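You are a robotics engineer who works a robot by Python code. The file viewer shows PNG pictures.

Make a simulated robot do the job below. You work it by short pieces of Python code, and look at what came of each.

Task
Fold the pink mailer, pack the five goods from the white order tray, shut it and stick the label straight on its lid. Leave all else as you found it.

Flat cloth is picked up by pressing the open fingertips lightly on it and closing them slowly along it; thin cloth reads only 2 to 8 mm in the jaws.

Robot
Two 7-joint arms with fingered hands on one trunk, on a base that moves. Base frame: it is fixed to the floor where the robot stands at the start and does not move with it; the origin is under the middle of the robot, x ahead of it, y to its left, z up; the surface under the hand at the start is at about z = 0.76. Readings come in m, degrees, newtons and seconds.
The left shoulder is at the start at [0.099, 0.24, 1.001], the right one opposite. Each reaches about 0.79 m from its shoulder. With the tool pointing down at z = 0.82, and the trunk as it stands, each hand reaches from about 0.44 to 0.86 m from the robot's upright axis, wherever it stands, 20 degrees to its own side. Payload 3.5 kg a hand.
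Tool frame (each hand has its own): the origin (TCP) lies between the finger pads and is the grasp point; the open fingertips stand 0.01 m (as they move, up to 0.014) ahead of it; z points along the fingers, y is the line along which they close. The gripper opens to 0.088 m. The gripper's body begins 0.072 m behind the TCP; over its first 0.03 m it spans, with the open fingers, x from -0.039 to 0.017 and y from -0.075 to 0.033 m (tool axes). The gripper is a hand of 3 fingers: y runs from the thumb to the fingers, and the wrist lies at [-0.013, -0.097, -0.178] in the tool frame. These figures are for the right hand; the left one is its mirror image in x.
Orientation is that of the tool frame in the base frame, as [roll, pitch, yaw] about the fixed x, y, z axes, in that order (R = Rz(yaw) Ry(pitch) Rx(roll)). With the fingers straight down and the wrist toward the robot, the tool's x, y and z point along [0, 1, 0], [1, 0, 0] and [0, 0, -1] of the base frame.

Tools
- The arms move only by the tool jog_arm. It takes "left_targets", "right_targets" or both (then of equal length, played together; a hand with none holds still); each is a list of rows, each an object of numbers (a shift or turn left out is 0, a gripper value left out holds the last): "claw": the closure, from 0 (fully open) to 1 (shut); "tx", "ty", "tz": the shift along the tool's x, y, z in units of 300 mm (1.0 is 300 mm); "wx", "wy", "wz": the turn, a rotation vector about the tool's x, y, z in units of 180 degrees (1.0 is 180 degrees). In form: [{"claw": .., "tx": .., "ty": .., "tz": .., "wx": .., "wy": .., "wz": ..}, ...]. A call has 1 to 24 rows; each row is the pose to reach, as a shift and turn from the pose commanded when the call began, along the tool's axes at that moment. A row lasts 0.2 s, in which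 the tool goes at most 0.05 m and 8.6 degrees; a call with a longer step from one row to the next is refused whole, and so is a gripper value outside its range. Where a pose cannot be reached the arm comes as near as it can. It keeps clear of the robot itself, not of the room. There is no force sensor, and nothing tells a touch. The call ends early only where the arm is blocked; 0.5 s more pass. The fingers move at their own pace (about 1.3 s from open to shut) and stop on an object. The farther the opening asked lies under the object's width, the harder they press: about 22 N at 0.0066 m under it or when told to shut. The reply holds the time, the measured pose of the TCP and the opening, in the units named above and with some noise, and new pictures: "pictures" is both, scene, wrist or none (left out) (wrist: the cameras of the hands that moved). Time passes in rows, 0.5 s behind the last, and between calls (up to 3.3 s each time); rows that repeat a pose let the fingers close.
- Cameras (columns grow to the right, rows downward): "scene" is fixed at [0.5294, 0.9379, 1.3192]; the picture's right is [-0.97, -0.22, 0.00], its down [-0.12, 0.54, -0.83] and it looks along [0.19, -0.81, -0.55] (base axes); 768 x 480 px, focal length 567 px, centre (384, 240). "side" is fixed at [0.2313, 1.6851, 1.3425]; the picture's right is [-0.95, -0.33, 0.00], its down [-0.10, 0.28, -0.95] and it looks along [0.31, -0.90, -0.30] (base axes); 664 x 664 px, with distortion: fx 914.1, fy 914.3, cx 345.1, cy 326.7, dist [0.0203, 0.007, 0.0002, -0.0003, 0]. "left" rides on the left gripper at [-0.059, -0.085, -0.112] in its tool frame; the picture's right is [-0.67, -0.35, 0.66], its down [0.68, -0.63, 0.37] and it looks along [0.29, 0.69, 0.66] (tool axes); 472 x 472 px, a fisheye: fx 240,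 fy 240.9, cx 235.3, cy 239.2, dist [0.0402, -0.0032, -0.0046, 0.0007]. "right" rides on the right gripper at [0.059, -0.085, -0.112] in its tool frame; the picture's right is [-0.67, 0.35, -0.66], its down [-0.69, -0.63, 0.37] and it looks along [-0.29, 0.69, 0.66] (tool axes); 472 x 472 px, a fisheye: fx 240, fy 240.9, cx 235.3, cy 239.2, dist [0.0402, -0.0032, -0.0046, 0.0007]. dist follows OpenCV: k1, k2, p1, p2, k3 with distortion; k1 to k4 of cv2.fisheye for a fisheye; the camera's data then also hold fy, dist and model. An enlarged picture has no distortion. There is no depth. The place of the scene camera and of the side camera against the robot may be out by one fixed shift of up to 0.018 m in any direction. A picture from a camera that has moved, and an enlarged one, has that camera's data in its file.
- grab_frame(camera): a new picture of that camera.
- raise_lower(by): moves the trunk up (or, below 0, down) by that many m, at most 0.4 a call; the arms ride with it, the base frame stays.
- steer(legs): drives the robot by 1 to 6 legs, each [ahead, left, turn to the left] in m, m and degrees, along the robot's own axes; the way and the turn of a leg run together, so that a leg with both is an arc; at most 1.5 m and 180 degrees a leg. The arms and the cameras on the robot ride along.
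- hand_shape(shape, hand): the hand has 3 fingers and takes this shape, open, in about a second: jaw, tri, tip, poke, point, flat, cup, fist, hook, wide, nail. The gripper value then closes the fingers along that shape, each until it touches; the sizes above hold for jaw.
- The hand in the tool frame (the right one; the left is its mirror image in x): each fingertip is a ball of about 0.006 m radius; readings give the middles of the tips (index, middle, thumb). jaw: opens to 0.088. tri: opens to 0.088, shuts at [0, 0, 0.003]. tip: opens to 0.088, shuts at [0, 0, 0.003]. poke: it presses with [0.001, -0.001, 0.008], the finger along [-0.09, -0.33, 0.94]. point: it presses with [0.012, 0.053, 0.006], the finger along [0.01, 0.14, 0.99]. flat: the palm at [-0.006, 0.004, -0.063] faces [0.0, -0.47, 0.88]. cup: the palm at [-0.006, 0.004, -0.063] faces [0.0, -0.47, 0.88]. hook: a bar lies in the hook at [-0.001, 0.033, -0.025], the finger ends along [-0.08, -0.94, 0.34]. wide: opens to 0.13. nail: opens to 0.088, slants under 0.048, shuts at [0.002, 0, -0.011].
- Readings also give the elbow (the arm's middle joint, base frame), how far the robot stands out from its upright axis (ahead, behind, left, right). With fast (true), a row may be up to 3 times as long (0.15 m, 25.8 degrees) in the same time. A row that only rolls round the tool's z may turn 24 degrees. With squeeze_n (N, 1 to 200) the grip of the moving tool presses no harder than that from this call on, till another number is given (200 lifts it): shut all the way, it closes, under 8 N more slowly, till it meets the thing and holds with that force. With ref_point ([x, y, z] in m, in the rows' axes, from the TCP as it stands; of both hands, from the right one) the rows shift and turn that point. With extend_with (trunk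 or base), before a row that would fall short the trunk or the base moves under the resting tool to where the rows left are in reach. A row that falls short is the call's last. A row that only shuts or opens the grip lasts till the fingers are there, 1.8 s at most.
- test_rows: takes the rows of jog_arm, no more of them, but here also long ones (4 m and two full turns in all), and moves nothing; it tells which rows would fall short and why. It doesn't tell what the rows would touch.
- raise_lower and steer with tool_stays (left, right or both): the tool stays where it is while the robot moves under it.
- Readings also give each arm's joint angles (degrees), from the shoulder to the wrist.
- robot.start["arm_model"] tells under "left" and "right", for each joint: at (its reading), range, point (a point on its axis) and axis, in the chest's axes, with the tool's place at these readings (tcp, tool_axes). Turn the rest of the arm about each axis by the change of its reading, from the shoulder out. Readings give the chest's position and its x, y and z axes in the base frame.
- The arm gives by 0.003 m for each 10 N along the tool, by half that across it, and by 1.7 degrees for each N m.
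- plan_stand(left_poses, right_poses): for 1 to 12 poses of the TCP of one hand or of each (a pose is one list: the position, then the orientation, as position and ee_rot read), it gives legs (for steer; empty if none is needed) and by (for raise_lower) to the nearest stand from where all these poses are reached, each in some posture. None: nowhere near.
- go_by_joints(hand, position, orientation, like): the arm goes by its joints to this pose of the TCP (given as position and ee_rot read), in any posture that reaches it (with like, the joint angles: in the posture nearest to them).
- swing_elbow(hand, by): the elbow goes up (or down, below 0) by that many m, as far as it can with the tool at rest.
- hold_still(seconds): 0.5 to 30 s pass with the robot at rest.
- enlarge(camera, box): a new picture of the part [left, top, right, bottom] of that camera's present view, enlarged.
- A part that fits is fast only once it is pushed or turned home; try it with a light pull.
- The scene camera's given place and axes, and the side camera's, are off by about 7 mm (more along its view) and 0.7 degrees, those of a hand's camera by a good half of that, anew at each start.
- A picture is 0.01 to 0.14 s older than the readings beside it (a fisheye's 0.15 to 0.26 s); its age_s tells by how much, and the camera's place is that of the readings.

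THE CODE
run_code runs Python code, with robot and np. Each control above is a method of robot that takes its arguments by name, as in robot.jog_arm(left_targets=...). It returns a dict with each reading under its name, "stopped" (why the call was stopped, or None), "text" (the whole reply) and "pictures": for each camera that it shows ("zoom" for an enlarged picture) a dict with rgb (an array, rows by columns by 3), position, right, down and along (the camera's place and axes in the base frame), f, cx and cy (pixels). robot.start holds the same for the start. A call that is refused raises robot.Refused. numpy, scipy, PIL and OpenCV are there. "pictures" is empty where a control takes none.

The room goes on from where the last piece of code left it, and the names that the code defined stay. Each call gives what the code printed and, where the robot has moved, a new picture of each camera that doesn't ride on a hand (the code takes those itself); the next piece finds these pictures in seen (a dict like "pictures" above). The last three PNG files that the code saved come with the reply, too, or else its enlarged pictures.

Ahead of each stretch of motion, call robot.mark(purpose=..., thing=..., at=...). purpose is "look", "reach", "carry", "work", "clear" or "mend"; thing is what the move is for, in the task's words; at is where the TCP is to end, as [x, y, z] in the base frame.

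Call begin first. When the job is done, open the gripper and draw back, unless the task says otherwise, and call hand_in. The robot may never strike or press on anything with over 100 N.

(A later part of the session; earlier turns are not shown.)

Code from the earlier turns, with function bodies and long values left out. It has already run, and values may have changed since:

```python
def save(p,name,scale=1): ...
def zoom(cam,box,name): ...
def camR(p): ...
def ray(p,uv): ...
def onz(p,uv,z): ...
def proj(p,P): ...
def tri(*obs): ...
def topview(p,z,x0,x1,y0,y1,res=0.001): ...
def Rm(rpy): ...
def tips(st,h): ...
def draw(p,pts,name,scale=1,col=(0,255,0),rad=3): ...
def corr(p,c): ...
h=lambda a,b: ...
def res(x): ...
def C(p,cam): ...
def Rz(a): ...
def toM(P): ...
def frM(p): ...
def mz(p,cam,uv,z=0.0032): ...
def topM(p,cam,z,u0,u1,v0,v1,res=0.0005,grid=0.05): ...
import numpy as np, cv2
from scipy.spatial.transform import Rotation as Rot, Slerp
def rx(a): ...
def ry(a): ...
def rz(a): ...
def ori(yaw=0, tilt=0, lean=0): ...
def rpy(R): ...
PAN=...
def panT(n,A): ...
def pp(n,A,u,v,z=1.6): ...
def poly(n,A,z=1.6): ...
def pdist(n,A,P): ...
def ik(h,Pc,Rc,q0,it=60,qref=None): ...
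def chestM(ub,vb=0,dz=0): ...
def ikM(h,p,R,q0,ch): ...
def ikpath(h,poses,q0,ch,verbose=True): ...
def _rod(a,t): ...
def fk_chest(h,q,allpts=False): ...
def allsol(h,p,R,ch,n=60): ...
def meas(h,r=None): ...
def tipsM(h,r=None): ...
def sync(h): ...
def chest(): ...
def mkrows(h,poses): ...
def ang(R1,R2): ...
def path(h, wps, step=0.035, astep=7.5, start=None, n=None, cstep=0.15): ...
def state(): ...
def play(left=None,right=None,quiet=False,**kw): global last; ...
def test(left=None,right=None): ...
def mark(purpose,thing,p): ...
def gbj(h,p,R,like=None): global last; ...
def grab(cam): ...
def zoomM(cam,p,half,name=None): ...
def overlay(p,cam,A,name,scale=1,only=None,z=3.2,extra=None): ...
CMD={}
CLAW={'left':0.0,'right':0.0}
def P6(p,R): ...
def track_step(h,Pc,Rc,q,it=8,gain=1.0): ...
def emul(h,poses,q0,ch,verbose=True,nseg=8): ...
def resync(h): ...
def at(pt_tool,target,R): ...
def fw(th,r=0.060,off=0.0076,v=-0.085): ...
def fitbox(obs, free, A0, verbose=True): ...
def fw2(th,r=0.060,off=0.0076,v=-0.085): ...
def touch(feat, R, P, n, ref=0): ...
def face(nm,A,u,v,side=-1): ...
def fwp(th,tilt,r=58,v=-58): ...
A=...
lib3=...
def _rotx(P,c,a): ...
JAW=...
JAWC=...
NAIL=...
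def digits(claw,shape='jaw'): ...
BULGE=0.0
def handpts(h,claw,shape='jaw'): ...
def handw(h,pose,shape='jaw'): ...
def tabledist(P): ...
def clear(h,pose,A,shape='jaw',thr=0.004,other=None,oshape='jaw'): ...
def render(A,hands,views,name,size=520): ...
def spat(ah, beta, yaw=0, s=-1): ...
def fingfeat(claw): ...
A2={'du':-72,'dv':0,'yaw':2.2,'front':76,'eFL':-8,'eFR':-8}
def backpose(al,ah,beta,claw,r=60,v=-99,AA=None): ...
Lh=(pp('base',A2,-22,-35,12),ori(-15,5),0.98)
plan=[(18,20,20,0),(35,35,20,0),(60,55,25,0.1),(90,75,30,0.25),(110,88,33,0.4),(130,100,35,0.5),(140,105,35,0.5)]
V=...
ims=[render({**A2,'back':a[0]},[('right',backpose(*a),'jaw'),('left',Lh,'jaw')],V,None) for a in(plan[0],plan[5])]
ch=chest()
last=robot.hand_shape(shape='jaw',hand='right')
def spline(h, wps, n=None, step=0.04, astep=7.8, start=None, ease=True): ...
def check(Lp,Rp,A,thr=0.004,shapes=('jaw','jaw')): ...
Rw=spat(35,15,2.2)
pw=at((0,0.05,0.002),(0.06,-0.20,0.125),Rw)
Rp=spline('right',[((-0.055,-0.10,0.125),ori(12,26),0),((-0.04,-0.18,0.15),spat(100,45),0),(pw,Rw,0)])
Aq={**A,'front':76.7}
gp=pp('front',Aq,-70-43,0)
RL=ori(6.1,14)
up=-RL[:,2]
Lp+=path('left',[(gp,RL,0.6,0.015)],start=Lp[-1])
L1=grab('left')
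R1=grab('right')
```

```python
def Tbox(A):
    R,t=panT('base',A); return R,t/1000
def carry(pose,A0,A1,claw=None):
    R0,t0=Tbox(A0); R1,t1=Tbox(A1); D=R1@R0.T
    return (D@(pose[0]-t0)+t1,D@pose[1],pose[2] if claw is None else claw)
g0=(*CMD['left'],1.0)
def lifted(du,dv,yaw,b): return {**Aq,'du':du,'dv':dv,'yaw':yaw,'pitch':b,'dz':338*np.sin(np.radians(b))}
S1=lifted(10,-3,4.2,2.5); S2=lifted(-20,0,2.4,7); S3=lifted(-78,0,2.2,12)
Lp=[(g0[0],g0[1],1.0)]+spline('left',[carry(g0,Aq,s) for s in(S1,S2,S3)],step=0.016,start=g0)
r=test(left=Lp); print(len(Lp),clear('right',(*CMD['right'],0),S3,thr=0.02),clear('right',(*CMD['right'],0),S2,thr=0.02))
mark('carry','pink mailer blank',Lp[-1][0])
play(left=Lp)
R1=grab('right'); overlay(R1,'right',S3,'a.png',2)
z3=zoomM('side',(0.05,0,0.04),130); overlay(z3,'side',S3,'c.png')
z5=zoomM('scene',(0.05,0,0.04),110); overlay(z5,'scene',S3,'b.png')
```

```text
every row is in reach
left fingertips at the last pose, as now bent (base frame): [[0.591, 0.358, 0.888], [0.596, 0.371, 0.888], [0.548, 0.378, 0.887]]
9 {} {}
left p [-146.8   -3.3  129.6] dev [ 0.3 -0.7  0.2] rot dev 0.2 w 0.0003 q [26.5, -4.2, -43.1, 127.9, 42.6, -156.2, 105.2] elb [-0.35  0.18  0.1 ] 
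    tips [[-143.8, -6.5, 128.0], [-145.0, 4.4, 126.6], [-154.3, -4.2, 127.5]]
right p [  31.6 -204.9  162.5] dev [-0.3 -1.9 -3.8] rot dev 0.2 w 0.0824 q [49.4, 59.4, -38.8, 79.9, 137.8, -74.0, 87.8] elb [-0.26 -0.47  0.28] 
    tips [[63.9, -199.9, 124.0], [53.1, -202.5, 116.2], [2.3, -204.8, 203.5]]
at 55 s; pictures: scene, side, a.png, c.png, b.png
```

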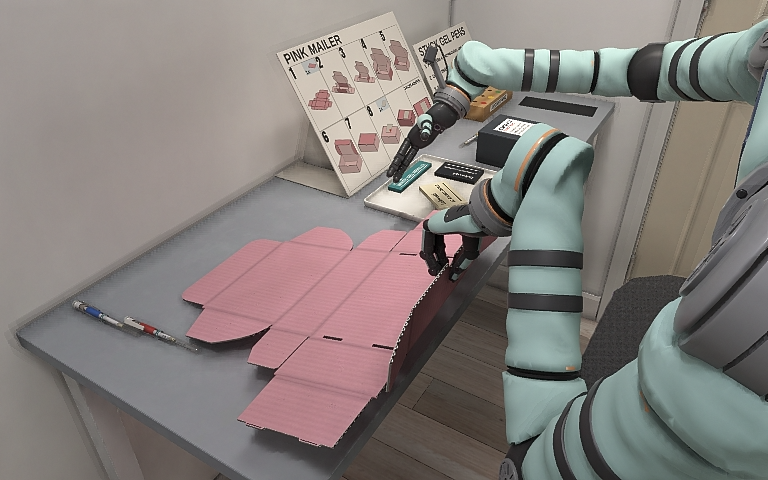

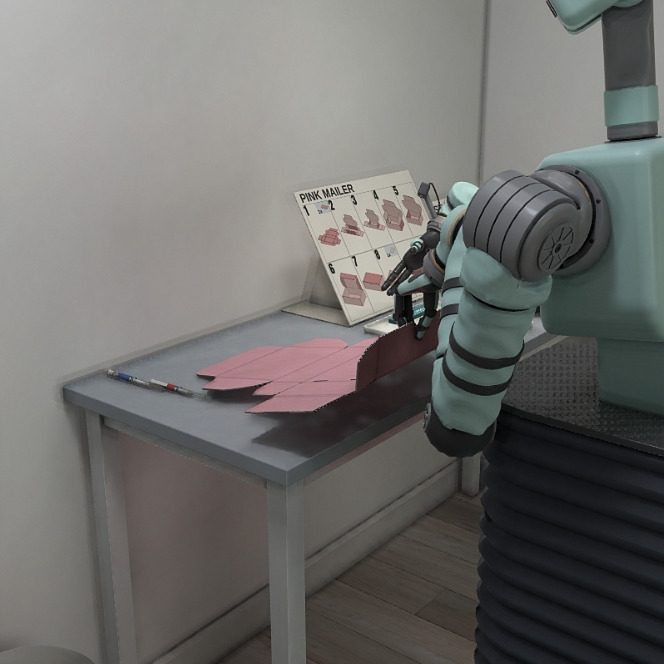

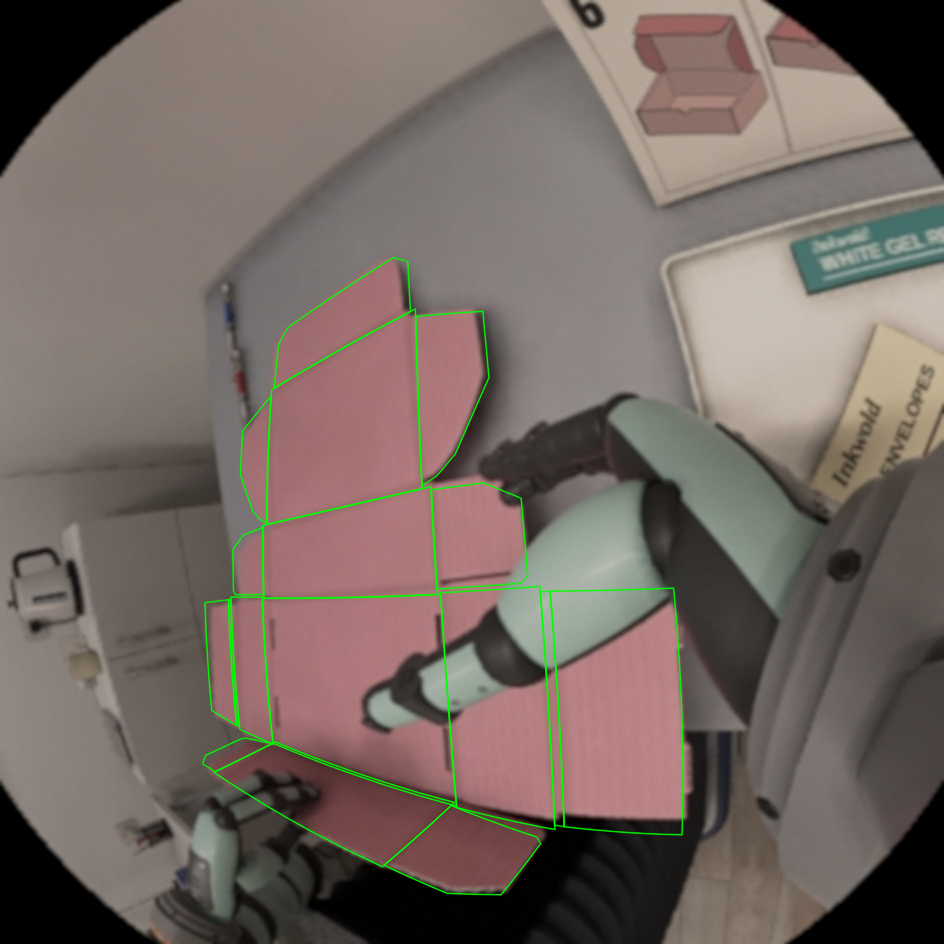

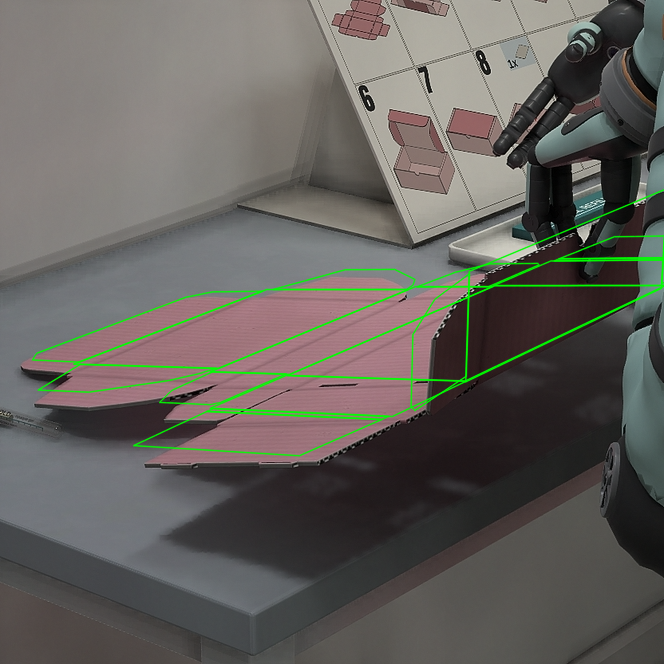

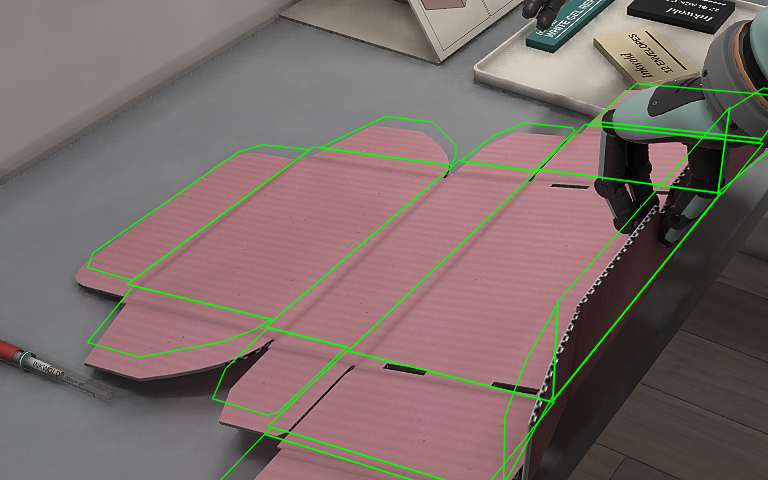

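```python
obs=[(z5,'scene',(85,361),'wingL',(247.5,159,3.2)),(z5,'scene',(141,376),'wingL',(199,159,3.2)),(z5,'scene',(378,126),'wingR',(247.5,-159,3.2)),(z5,'scene',(428,132),'wingR',(199,-159,3.2)),(z5,'scene',(219,420),'eBL',(120.7,173.5,3.2)),(z5,'scene',(406,371),'base',(37,104.5,3.2)),(z5,'scene',(515,388),'base',(-37,104.5,3.2)),(z5,'scene',(570,186),'base',(37,-104.5,3.2)),(z5,'scene',(530,133),'eBR',(120.7,-173.5,3.2)),
(z3,'side',(35,404),'wingL',(247.5,159,3.2)),(z3,'side',(83,406),'wingL',(199,159,3.2)),(z3,'side',(165,417),'eBL',(120.7,173.5,3.2)),(z3,'side',(145,465),'rollL',(64,253,3.2)),(z3,'side',(318,461),'rollL',(-64,253,3.2)),(z3,'side',(338,385),'base',(37,104.5,3.2)),
(R1,'right',h(470,315),'wingR',(247.5,-159,3.2)),(R1,'right',h(480,372),'wingR',(199,-159,3.2)),(R1,'right',h(684,818),'rollR',(-64,-253,3.2)),(R1,'right',h(440,632),'base',(37,-104.5,3.2)),(R1,'right',h(446,755),'base',(-37,-104.5,3.2))]
S=fitbox(obs,['du','dv','dz','yaw','pitch','rollb','back','sideL','sideR'],S3)
print(pp('back',S,139,-100,0),pp('tuck',S,338,0,0),pp('wingR',S,199,-159,0),pp('eBR',S,134,-149,0))
resync('right')
for ah,be,rr in((20,12,63),(25,12,63),(20,8,63),(30,10,63),(10,12,63)):
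    R=spat(ah,be,S['yaw']); tip=pp('back',S,70+rr,-97,0); p=at(fingfeat(0)[0][0],[tip[0],tip[1],0.019],R)
    print(ah,be,np.round(p,3),clear('right',(p,R,0),S,thr=0.008))
```

```text
{'front': 76.7, 'du': -81.5, 'dv': 1.8, 'yaw': 4.1, 'eFL': -8.4, 'eFR': -9.1, 'pitch': 15.3, 'dz': 66.7, 'rollb': 0.2, 'back': 4.3, 'sideL': -0.6, 'sideR': -3.1} [  1.5  -0.3  -0.2  -0.1  -1.2   0.3  -2.5   0.    0.6  -1.4  -0.1  -1.1  -0.4   0.3   2.8   1.8 -11.1   0.1   1.5  -1.3   6.7  -0.4  -0.4   0.6  -0.2   0.4
  -3.3   0.4   0.8   0.7   1.8   0.2   0.8   3.8   0.2   0.1  -1.    5.5  -0.6  -0. ]
[ 0.0606 -0.0883  0.0347] [ 0.2484  0.0254 -0.0029] [ 0.1235 -0.1429  0.0231] [ 0.0591 -0.1375  0.0355]
20 12 [ 0.046 -0.087  0.069] {'ix_tip/back': 6, 'ix_midl/lid': 5, 'ix_tip/lid': 3, 'mid_prox/eBR': 0, 'palm/eBR': 6, 'ix_prox/wingR': -5, 'ix_midl/wingR': -4, 'ix_tip/wingR': 3}
25 12 [ 0.042 -0.088  0.068] {'ix_midl/back': 8, 'ix_tip/back': 5, 'ix_midl/lid': 4, 'ix_tip/lid': 2, 'mid_prox/eBR': -1, 'palm/eBR': 4, 'ix_prox/wingR': -5, 'ix_midl/wingR': -5, 'ix_tip/wingR': 2}
20 8 [ 0.046 -0.088  0.069] {'ix_tip/back': 6, 'ix_midl/lid': 6, 'ix_tip/lid': 2, 'mid_prox/eBR': -2, 'palm/eBR': 2, 'ix_prox/wingR': -2, 'ix_midl/wingR': -2, 'ix_tip/wingR': 3}
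30 10 [ 0.038 -0.088  0.067] {'ix_midl/back': 6, 'ix_tip/back': 4, 'ix_midl/lid': 4, 'ix_tip/lid': 1, 'ix_prox/eBR': 7, 'mid_prox/eBR': -3, 'palm/eBR': 0, 'ix_prox/wingR': -3, 'ix_midl/wingR': -4, 'ix_tip/wingR': 1}
10 12 [ 0.055 -0.087  0.07 ] {'ix_midl/lid': 8, 'ix_tip/lid': 5, 'mid_prox/eBR': 2, 'ix_prox/wingR': -2, 'ix_midl/wingR': -1, 'ix_tip/wingR': 5, 'mid_midl/table': 8}
at 55 s; pictures: none, as the robot has not moved
```

```python
import itertools
def worst(h,pose,A,pans,skip=('tip/back','tip/lid')):
    n,P,r=handw(h,pose); m=1
    for pn in pans:
        d=(tabledist(P) if pn=='table' else pdist(pn,A,P))-r
        for i in np.argsort(d)[:6]:
            if not any((n[i]+'/'+pn).endswith(s) for s in skip): m=min(m,d[i]); break
    return m
res=[]
for ah,be,rr,z in itertools.product((0,8,16),(4,10,16),(54,58,62),(0.016,0.019)):
    R=spat(ah,be,S['yaw']); tip=pp('back',S,70+rr,-101,0); p=at(fingfeat(0)[0][0],[tip[0],tip[1],z],R)
    res.append((round(worst('right',(p,R,0),S,['eBR','wingR','lid','back','table'])*1000,1),ah,be,rr,z))
print(sorted(res,reverse=True)[:8])
A2={'du':-72,'dv':0,'yaw':2.2,'front':76.7,'eFL':-8,'eFR':-8}
for al in(20,40,60,80,100,120,135):
    res=[]
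    for lag,be,cl in itertools.product((0,10,20,30,40),(5,12,19,26,33),(0,0.2,0.4)):
        if al<50 and lag>20: continue
        ps=backpose(al,al-lag,be,cl,57,-101); res.append((round(worst('right',ps,{**A2,'back':al},['eBR','wingR','lid','back','table','base','sideR','eFR','front'])*1000,1),lag,be,cl))
    print(al,sorted(res,reverse=True)[:6])
```

```text
[(np.float64(4.3), 0, 16, 54, 0.016), (np.float64(4.2), 0, 10, 62, 0.016), (np.float64(3.7), 0, 10, 58, 0.016), (np.float64(3.5), 8, 10, 62, 0.016), (np.float64(2.8), 0, 10, 62, 0.019), (np.float64(2.5), 0, 16, 58, 0.016), (np.float64(2.3), 8, 16, 54, 0.016), (np.float64(2.1), 0, 16, 54, 0.019)]
20 [(np.float64(2.3), 20, 19, 0), (np.float64(1.3), 10, 19, 0.2), (np.float64(-0.1), 10, 12, 0.2), (np.float64(-0.4), 0, 26, 0.4), (np.float64(-0.4), 0, 19, 0.2), (np.float64(-0.8), 20, 26, 0.2)]
40 [(np.float64(2.8), 20, 26, 0.4), (np.float64(2.8), 20, 19, 0.4), (np.float64(2.8), 20, 19, 0.2), (np.float64(2.8), 20, 12, 0.4), (np.float64(2.8), 10, 26, 0.4), (np.float64(2.3), 20, 19, 0)]
60 [(np.float64(2.8), 40, 26, 0.2), (np.float64(2.8), 40, 19, 0.4), (np.float64(2.8), 40, 19, 0.2), (np.float64(2.8), 40, 19, 0), (np.float64(2.8), 40, 12, 0.4), (np.float64(2.8), 40, 12, 0.2)]
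80 [(np.float64(2.8), 40, 26, 0.2), (np.float64(2.8), 40, 19, 0.4), (np.float64(2.8), 40, 19, 0.2), (np.float64(2.8), 40, 19, 0), (np.float64(2.8), 40, 12, 0.4), (np.float64(2.8), 40, 12, 0.2)]
100 [(np.float64(2.8), 40, 26, 0.2), (np.float64(2.8), 40, 19, 0.4), (np.float64(2.8), 40, 19, 0.2), (np.float64(2.8), 40, 19, 0), (np.float64(2.8), 40, 12, 0.4), (np.float64(2.8), 40, 12, 0.2)]
120 [(np.float64(2.8), 40, 26, 0.2), (np.float64(2.8), 40, 19, 0.4), (np.float64(2.8), 40, 19, 0.2), (np.float64(2.8), 40, 19, 0), (np.float64(2.8), 40, 12, 0.4), (np.float64(2.8), 40, 12, 0.2)]
135 [(np.float64(2.8), 40, 26, 0.2), (np.float64(2.8), 40, 19, 0.4), (np.float64(2.8), 40, 19, 0.2), (np.float64(2.8), 40, 19, 0), (np.float64(2.8), 40, 12, 0.4), (np.float64(2.8), 40, 12, 0.2)]
at 55 s; pictures: none, as the robot has not moved
```

```python
MT=fingfeat(0)[0][0]
Ri=spat(6,12,S['yaw']); tip=pp('back',S,70+58,-101,0); tip[2]=0.0165; zi=Ri[:,2].copy(); zi[2]=0
Rp=spline('right',[(at(MT,tip-zi*0.085+[0,0,0.035],spat(14,12,S['yaw'])),spat(14,12,S['yaw']),0),(at(MT,tip-zi*0.05+[0,0,0.002],Ri),Ri,0),(at(MT,tip,Ri),Ri,0)],step=0.022)
print(len(Rp),tip); check(None,Rp,S,thr=0.005); r=test(right=Rp)
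```

```text
9 [ 0.0499 -0.0901  0.0165]
0 L {'ix_tip/front': -2, 'mid_tip/front': -1, 'th_prox/front': 3, 'th_tip/front': -1} R {}
8 L {} R {'mid_prox/eBR': 3, 'ix_prox/wingR': 4, 'ix_midl/wingR': 5}
every row is in reach
right fingertips at the last pose, as now bent (base frame): [[0.739, 0.217, 0.781], [0.725, 0.22, 0.78], [0.724, 0.22, 0.88]]
at 55 s; pictures: scene, side
```

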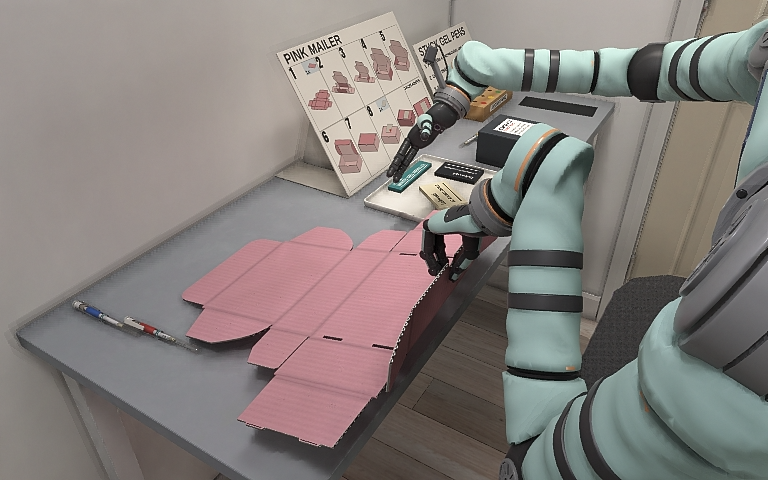

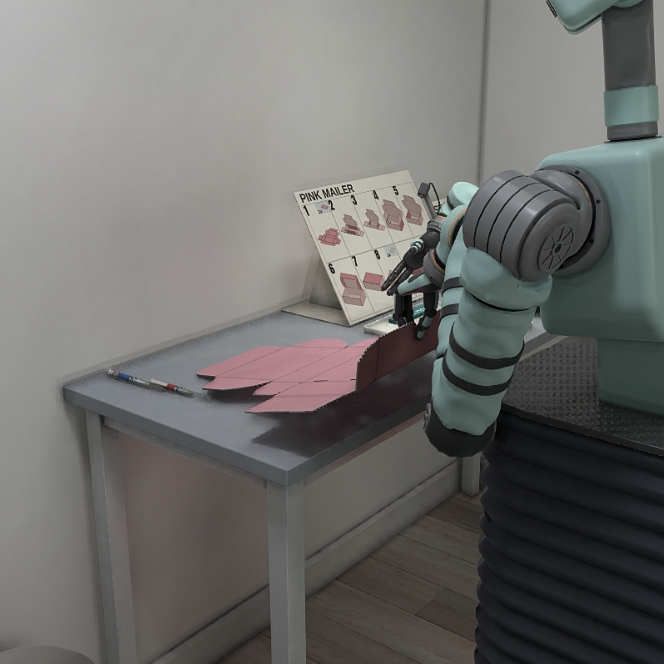

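```python
mark('reach','back wall of the pink mailer',Rp[-1][0])
play(right=Rp)
R1=grab('right'); overlay(R1,'right',S,'a.png',2)
z3=zoomM('side',(0.05,-0.1,0.03),60); save(z3,'c.png')
z5=zoomM('scene',(0.05,-0.1,0.03),45); overlay(z5,'scene',S,'b.png',extra=tipsM('right'))
```

```text
left p [-147.2   -3.   129.8] dev [-0.2 -0.3  0.4] rot dev 0.3 w 0.0003 q [26.4, -4.3, -43.2, 127.9, 42.5, -156.2, 105.2] elb [-0.35  0.18  0.1 ] 
    tips [[-143.8, -7.1, 127.8], [-145.4, 4.8, 126.8], [-154.1, -3.8, 127.5]]
right p [ 54.  -90.3  68.5] dev [-0.1  0.5  1.3] rot dev 0.3 w 0.0824 q [60.9, 30.8, -45.0, 44.7, 138.5, -92.6, 105.8] elb [-0.19 -0.33  0.24] 
    tips [[63.4, -86.2, 19.0], [50.1, -88.7, 17.5], [48.5, -89.4, 118.6]]
at 57 s; pictures: scene, side, a.png, c.png, b.png
```

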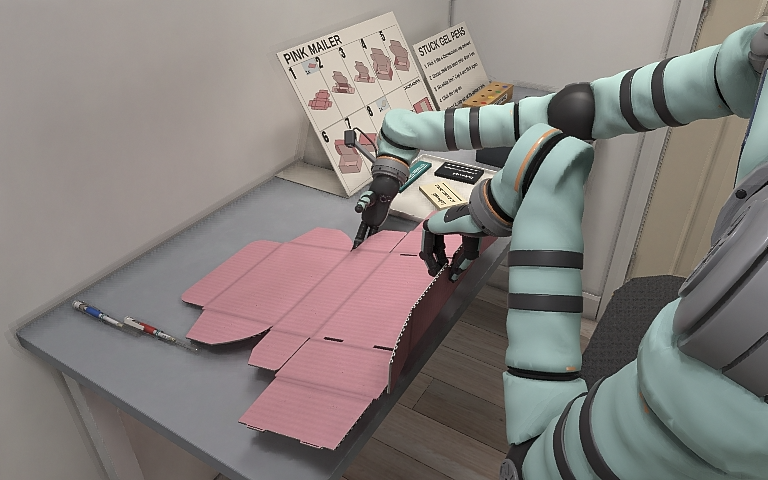

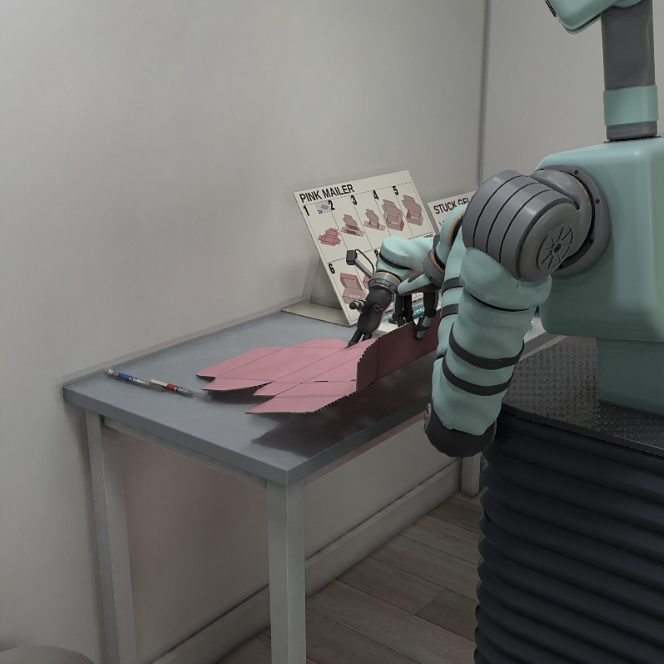

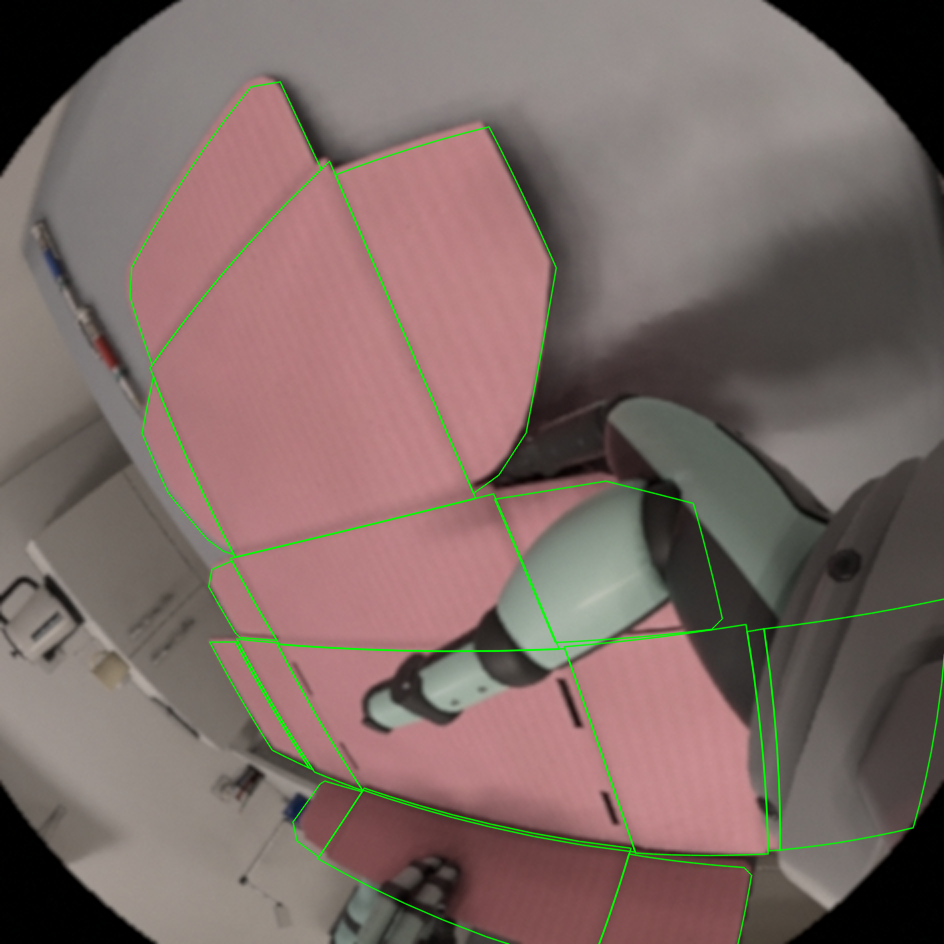

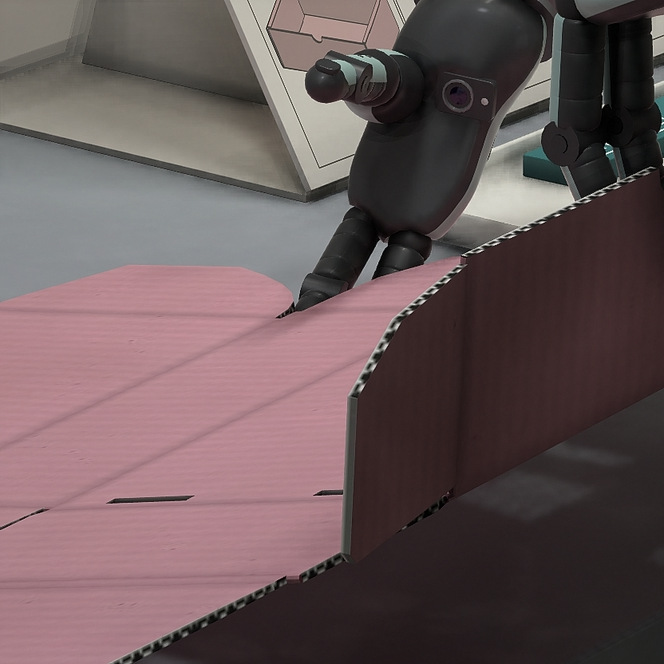

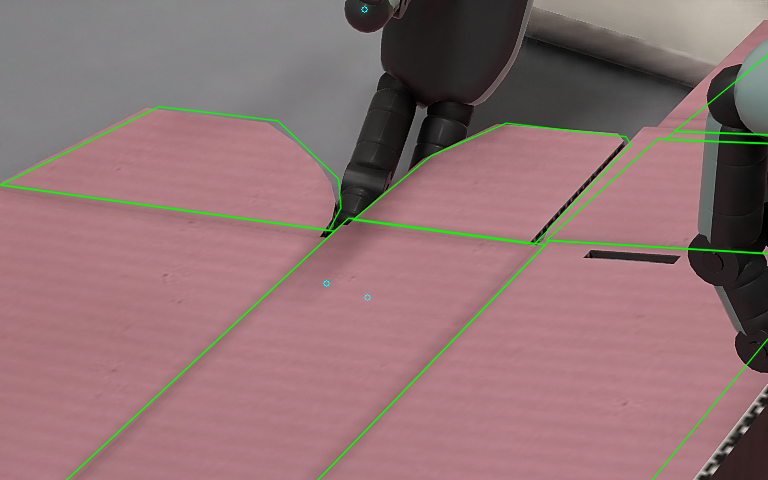

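```python
pl,Rl=CMD['left']; Rw_,tw_=panT('front',S); loc=(pl*1000-tw_)@Rw_; print('pinch in wall',loc)
S4={**S,'du':-77,'dv':1,'yaw':2.4,'pitch':-6,'dz':6.5,'rollb':0,'back':0,'front':84,'sideL':0,'sideR':0}
pe=pp('front',S4,*loc); Re=ori(1.8,10); print(pe)
A2={'du':-77,'dv':1,'yaw':2.6,'front':76.7,'eFL':-8,'eFR':-8}
Lp=spline('left',[((pl+pe)/2+[0.003,0,0],ori(2,5),1.0),(pe+[0,0,0.008],Re,1.0)],step=0.022)+[(pe,Re,1.0)]
L2=path('left',[(pe,Re,0.62)],start=Lp[-1],cstep=0.4)
hp=pp('base',A2,-18,-30,12); Rh=ori(-15,3)
L3=spline('left',[(pe-Re[:,2]*0.045,ori(0,8),0.62),(pp('base',A2,-55,-12,100),ori(-8,5),0.72),(pp('base',A2,-18,-28,65),Rh,0.9),(hp+[0,0,0.014],Rh,0.96)],step=0.025,start=L2[-1])
L3+=path('left',[(hp,Rh,0.96,0.007)],start=L3[-1])
check(L3,None,S4); r=test(left=Lp+L2+L3)
```

```text
pinch in wall [-112.6887    0.3963    1.4938]
[-0.1557 -0.0019  0.0425]
0 L {} R {'ix_midl/back': -2, 'ix_tip/back': -4, 'mid_midl/back': 0, 'mid_tip/back': -3, 'ix_midl/lid': 2, 'ix_tip/lid': -3, 'ix_midl/eBR': -1, 'ix_tip/eBR': 2, 'mid_prox/eBR': -8, 'mid_midl/eBR': -1, 'mid_tip/eBR': 1, 'ix_prox/wingR': -1, 'ix_midl/wingR': -3, 'ix_tip/wingR': -2}
7 L {'ix_tip/base': 1, 'mid_tip/base': 1, 'th_tip/base': 2} R {}
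8 L {'ix_midl/base': 3, 'ix_tip/base': -5, 'mid_midl/base': 1, 'mid_tip/base': -6, 'th_tip/base': -5, 'ix_tip/table': 3, 'mid_tip/table': 3, 'th_tip/table': 2} R {}
every row is in reach
left fingertips at the last pose, as now bent (base frame): [[0.611, 0.32, 0.771], [0.617, 0.33, 0.77], [0.605, 0.329, 0.77]]
at 57 s; pictures: scene, side
```

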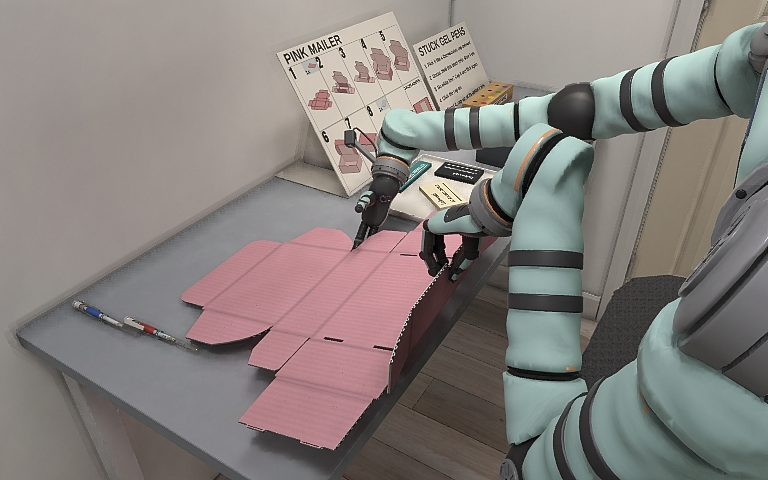

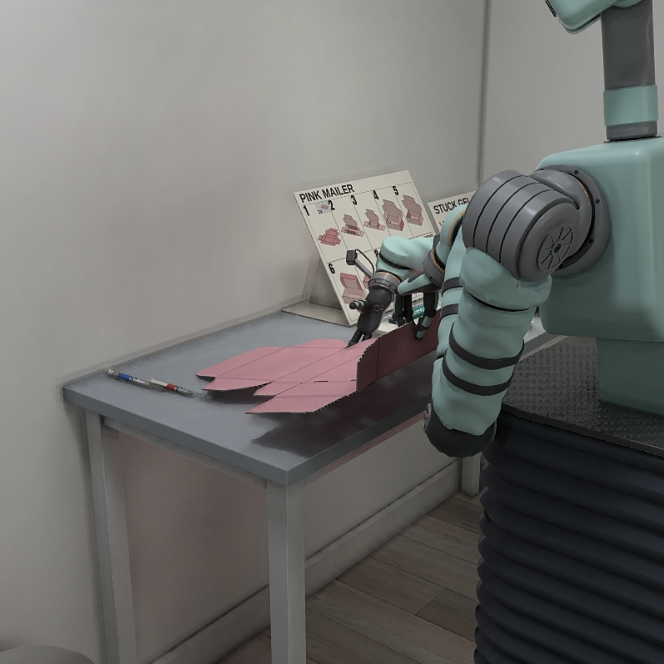

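```python
mark('carry','pink mailer blank',pe)
play(left=Lp+L2,quiet=True)
mark('reach','base of the pink mailer, to hold it',hp)
play(left=L3)
A2['back']=19
R1=grab('right'); overlay(R1,'right',A2,'a.png',2)
z3=zoomM('side',(-0.03,0.03,0.03),130); overlay(z3,'side',A2,'c.png')
z5=zoomM('scene',(-0.02,0.03,0.03),125); overlay(z5,'scene',A2,'b.png')
```

```text
left p [-94.  -31.5  15.3] dev [-0.4 -1.7  3.3] rot dev 0.3 w 0.005 q [41.3, 19.1, -59.3, 109.0, 34.8, -101.4, 91.3] elb [-0.27  0.28  0.14] 
    tips [[-92.6, -37.6, 13.4], [-88.4, -23.7, 15.0], [-96.8, -29.6, 14.9]]
right p [ 53.8 -90.   68.8] dev [-0.3  0.9  1.6] rot dev 0.2 w 0.0824 q [61.0, 30.7, -45.0, 44.5, 138.6, -92.7, 105.8] elb [-0.19 -0.33  0.24] 
    tips [[63.2, -85.9, 19.3], [49.3, -89.6, 18.4], [48.2, -89.1, 118.9]]
at 62 s; pictures: scene, side, a.png, c.png, b.png
```

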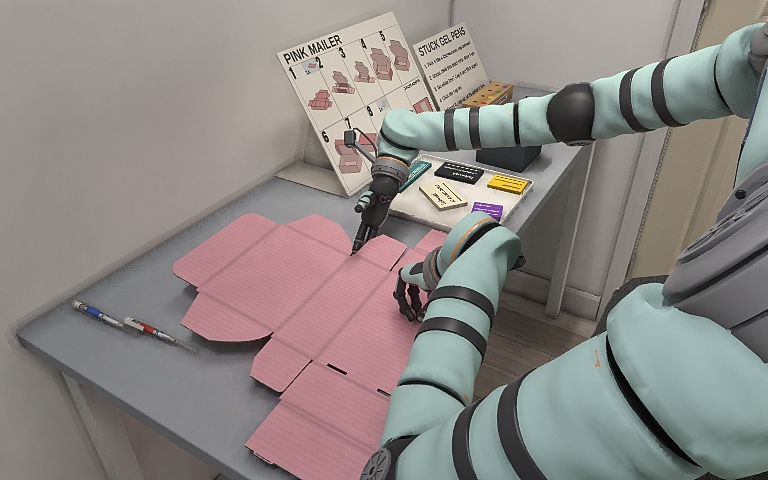

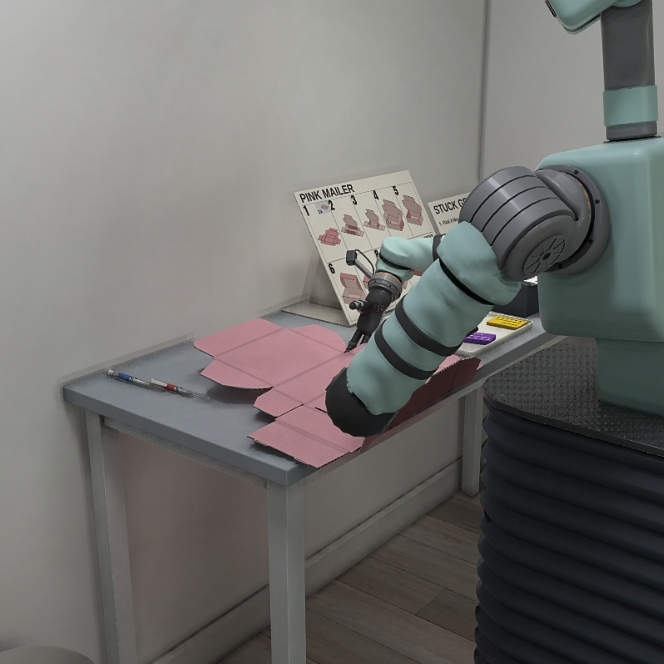

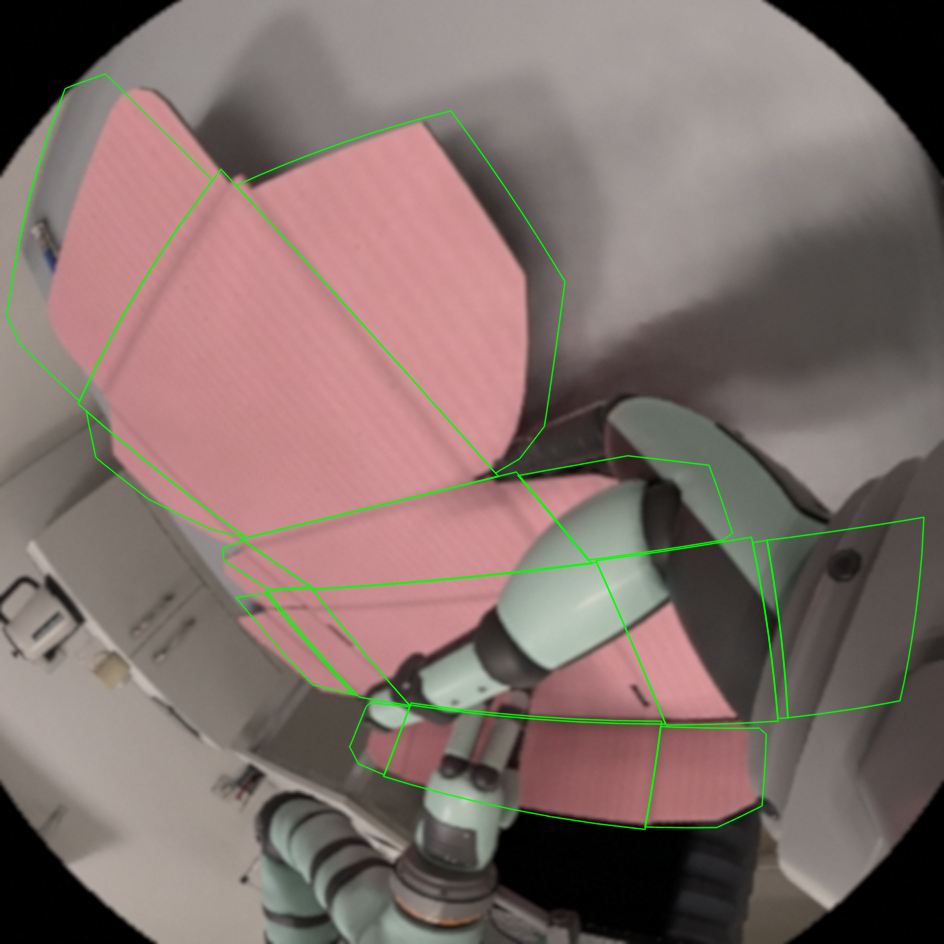

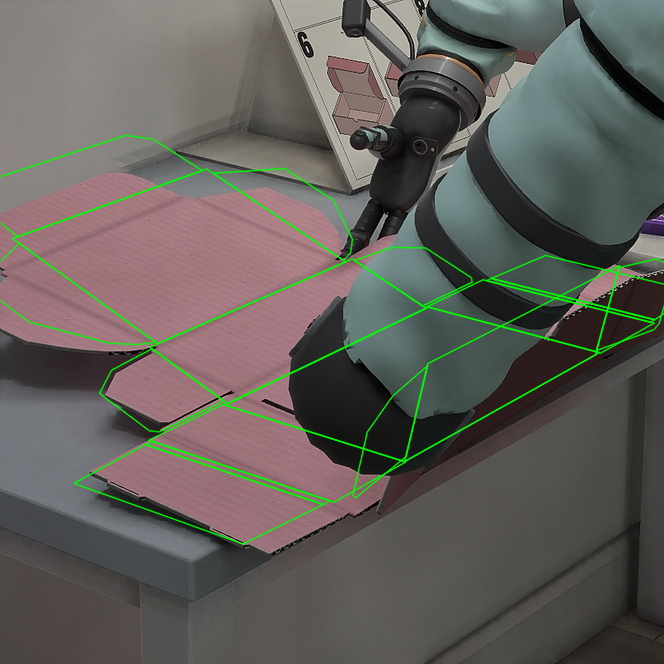

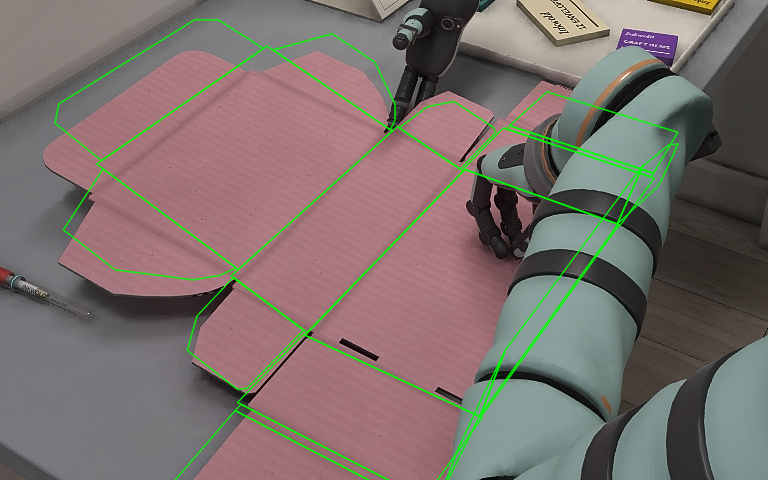

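```python
obs=[(z5,'scene',(59,262),'wingL',(247.5,159,3.2)),(z5,'scene',(111,292),'wingL',(199,159,3.2)),(z5,'scene',(317,52),'wingR',(247.5,-159,3.2)),(z5,'scene',(192,361),'eBL',(120.7,173.5,3.2)),(z5,'scene',(360,350),'base',(37,104.5,3.2)),(z5,'scene',(312,334),'base',(72,109,3.2)),(z5,'scene',(462,162),'base',(72,-109,3.2)),(z5,'scene',(542,81),'rollR',(64,-253,3.2)),
(z3,'side',(90,472),'rollL',(64,253,3.2)),(z3,'side',(271,552),'rollL',(-64,253,3.2)),(z3,'side',(233,392),'base',(72,109,3.2)),(z3,'side',(104,387),'eBL',(120.7,173.5,3.2)),
(R1,'right',h(421,123),'wingR',(247.5,-159,3.2)),(R1,'right',h(525,275),'wingR',(199,-159,3.2)),(R1,'right',h(640,695),'base',(-37,-104.5,3.2)),(R1,'right',h(342,635),'base',(37,104.5,3.2)),(R1,'right',h(649,823),'front',(-138.5,-108,1.6))]
S=fitbox(obs,['du','dv','dz','yaw','pitch','rollb','back','lid','front','sideL','sideR'],S4)
Rw_,tw_=panT('back',S); print((tipsM('right')*1000-tw_)@Rw_)
Rw_,tw_=panT('base',S); print((tipsM('left')*1000-tw_)@Rw_)
```

```text
{'front': 82.1, 'du': -83.9, 'dv': 3.8, 'yaw': 5.2, 'eFL': -8.4, 'eFR': -9.1, 'pitch': -6.5, 'dz': 3.9, 'rollb': 0.1, 'back': 7.0, 'sideL': 1.3, 'sideR': 1.3, 'lid': -6.2} [ 0.6 -0.3  3.1 -0.8  0.1  1.6  0.8 -3.  -1.6 -0.4 -0.9 -2.1 -2.   0.7 -1.4 -0.2  0.7 -0.5 -1.7  0.4 -1.2  0.6  2.2  4.  -0.   1.  -1.6  1.2  0.9  0.5 -0.7
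  1.7 -0.   0.1]
[[ 138.5278 -102.6258   -8.5781]
 [ 124.4317 -105.1159   -6.1925]
 [ 146.9178 -104.2781   91.8011]]
[[-11.2936 -40.4095  10.8974]
 [ -5.6495 -26.9759  11.8215]
 [-14.5299 -32.0984  12.8006]]
at 62 s; pictures: none, as the robot has not moved
```

```python
A2={'du':-83.5,'dv':3.8,'yaw':5.2,'front':77,'eFL':-8,'eFR':-8}
def holdpose(h,A,u,v,R,claw=0.96,press=0):
    D=digits(claw); P=np.array([D[k][3] for k in D])/1000
    if h=='left': P[:,0]*=-1
    low=(P@R.T)[:,2].min(); c=P.mean(0); p=pp('base',A,u,v,3.2)-R@c; p[2]=0.0032+0.0065-low-press; return (p,R,claw)
res=[]
for yaw,tilt,lean in itertools.product((-75,-60,-45,-30,-15,0),(-10,0,8,16,24),(0,-10,-20,-30,-40)):
    ps=holdpose('left',A2,-8,-25,ori(yaw,tilt,lean)); n,P,r=handw('left',ps)
    f=min((pdist(pn,A2,P)-r).min() for pn in('front','eFL','eFR'))
    if f<0.001: continue
    Rb,tb=panT('base',A2); Q=(P*1000-tb)@Rb; rad=np.hypot(Q[:,0]-70,Q[:,2]-1.6); a=np.degrees(np.arctan2(Q[:,2]-1.6,Q[:,0]-70))-np.degrees(np.arcsin(np.clip((r*1000+1.6)/rad,0,1)))
    k=rad<290; i=np.argmin(np.where(k,a,999)); res.append((round(a[i],1),n[i],round(a[rad<75].min(),1) if (rad<75).any() else 0,yaw,tilt,lean,round(f*1000)))
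for r_ in sorted(res,reverse=True)[:12]: print(r_)
```

```text
(np.float64(130.6), 'mid_prox', np.float64(144.4), 0, 24, -20, 5)
(np.float64(129.3), 'mid_prox', np.float64(142.6), 0, 24, -10, 7)
(np.float64(128.8), 'mid_prox', np.float64(150.2), 0, 24, 0, 7)
(np.float64(127.7), 'mid_prox', np.float64(140.8), -15, 24, 0, 9)
(np.float64(126.9), 'mid_prox', np.float64(141.3), -15, 24, -10, 3)
(np.float64(126.6), 'mid_prox', np.float64(140.6), -30, 24, 0, 2)
(np.float64(126.6), 'mid_prox', np.float64(135.5), 0, 16, -20, 9)
(np.float64(125.4), 'mid_prox', np.float64(140.9), -45, 24, 0, 6)
(np.float64(125.4), 'mid_prox', np.float64(133.8), 0, 16, -10, 16)
(np.float64(125.0), 'mid_prox', np.float64(141.9), 0, 16, 0, 18)
(np.float64(124.1), 'mid_prox', np.float64(132.3), -15, 16, 0, 17)
(np.float64(123.4), 'mid_prox', np.float64(141.3), -30, 16, 0, 14)
at 62 s; pictures: none, as the robot has not moved
```

```python
resync('left')
Rh=ori(0,23); hp=holdpose('left',A2,-6,-28,Rh,0.97,0.0)
Lp=spline('left',[(hp[0]+[0,0,0.005],Rh,0.97)])+path('left',[(hp[0]-[0,0,0.0045],Rh,0.97,0.005)],start=(hp[0]+[0,0,0.005],Rh,0.97))
plan=[(20,6,12,0,56),(32,12,14,0.03,57),(46,20,17,0.08,57),(60,28,19,0.14,57),(74,38,19,0.2,57),(88,49,19,0.26,57),(100,60,19,0.3,57)]
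def bp(a): return backpose(a[0],a[1],a[2],a[3],a[4],-101,A2)
Rp=[(*CMD['right'],0)]*(len(Lp)-1)+spline('right',[bp(a) for a in plan],step=0.014)
for a in plan: print(a,clear('right',bp(a),{**A2,'back':a[0]},other=hp,thr=0.002))
r=test(left=Lp,right=Rp); print(len(Lp),len(Rp))
mark('work','back wall of the pink mailer',Rp[-1][0])
play(left=Lp,right=Rp)
A2['back']=100
R1=grab('right'); overlay(R1,'right',A2,'a.png',2)
z3=zoomM('side',(-0.05,0.03,0.1),150); overlay(z3,'side',A2,'c.png')
z5=zoomM('scene',(-0.05,0.03,0.08),170); overlay(z5,'scene',A2,'b.png')
```

```text
(20, 6, 12, 0, 56) {'mid_tip/back': 0, 'mid_prox/eBR': -2}
(32, 12, 14, 0.03, 57) {'mid_tip/back': 0, 'mid_prox/eBR': 0}
(46, 20, 17, 0.08, 57) {'mid_tip/back': 0}
(60, 28, 19, 0.14, 57) {'mid_tip/back': 0}
(74, 38, 19, 0.2, 57) {'mid_tip/back': 0}
(88, 49, 19, 0.26, 57) {'mid_tip/back': 0}
(100, 60, 19, 0.3, 57) {'mid_tip/back': 0}
every row is in reach
left fingertips at the last pose, as now bent (base frame): [[0.618, 0.323, 0.768], [0.623, 0.336, 0.769], [0.614, 0.331, 0.767]]
right fingertips at the last pose, as now bent (base frame): [[0.69, 0.237, 0.828], [0.682, 0.236, 0.816], [0.604, 0.259, 0.874]]
6 13
left p [-91.2 -25.5  13.8] dev [-1.1  0.5  2.7] rot dev 0.5 w 0.0028 q [34.4, 15.4, -67.0, 106.9, 3.4, -104.8, 109.8] elb [-0.31  0.27  0.11] 
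    tips [[-82.6, -30.8, 13.6], [-82.5, -15.8, 14.4], [-95.5, -25.1, 9.1]]
right p [-34.3 -91.8  87.9] dev [-0.2  1.2  2.1] rot dev 0.0 w 0.0638 q [30.7, 43.8, -31.8, 99.3, 98.3, -52.5, 76.0] elb [-0.32 -0.43  0.18] 
    tips [[-1.3, -83.6, 72.9], [-4.0, -88.6, 59.0], [-66.4, -91.8, 105.2]]
at 65 s; pictures: scene, side, a.png, c.png, b.png
```

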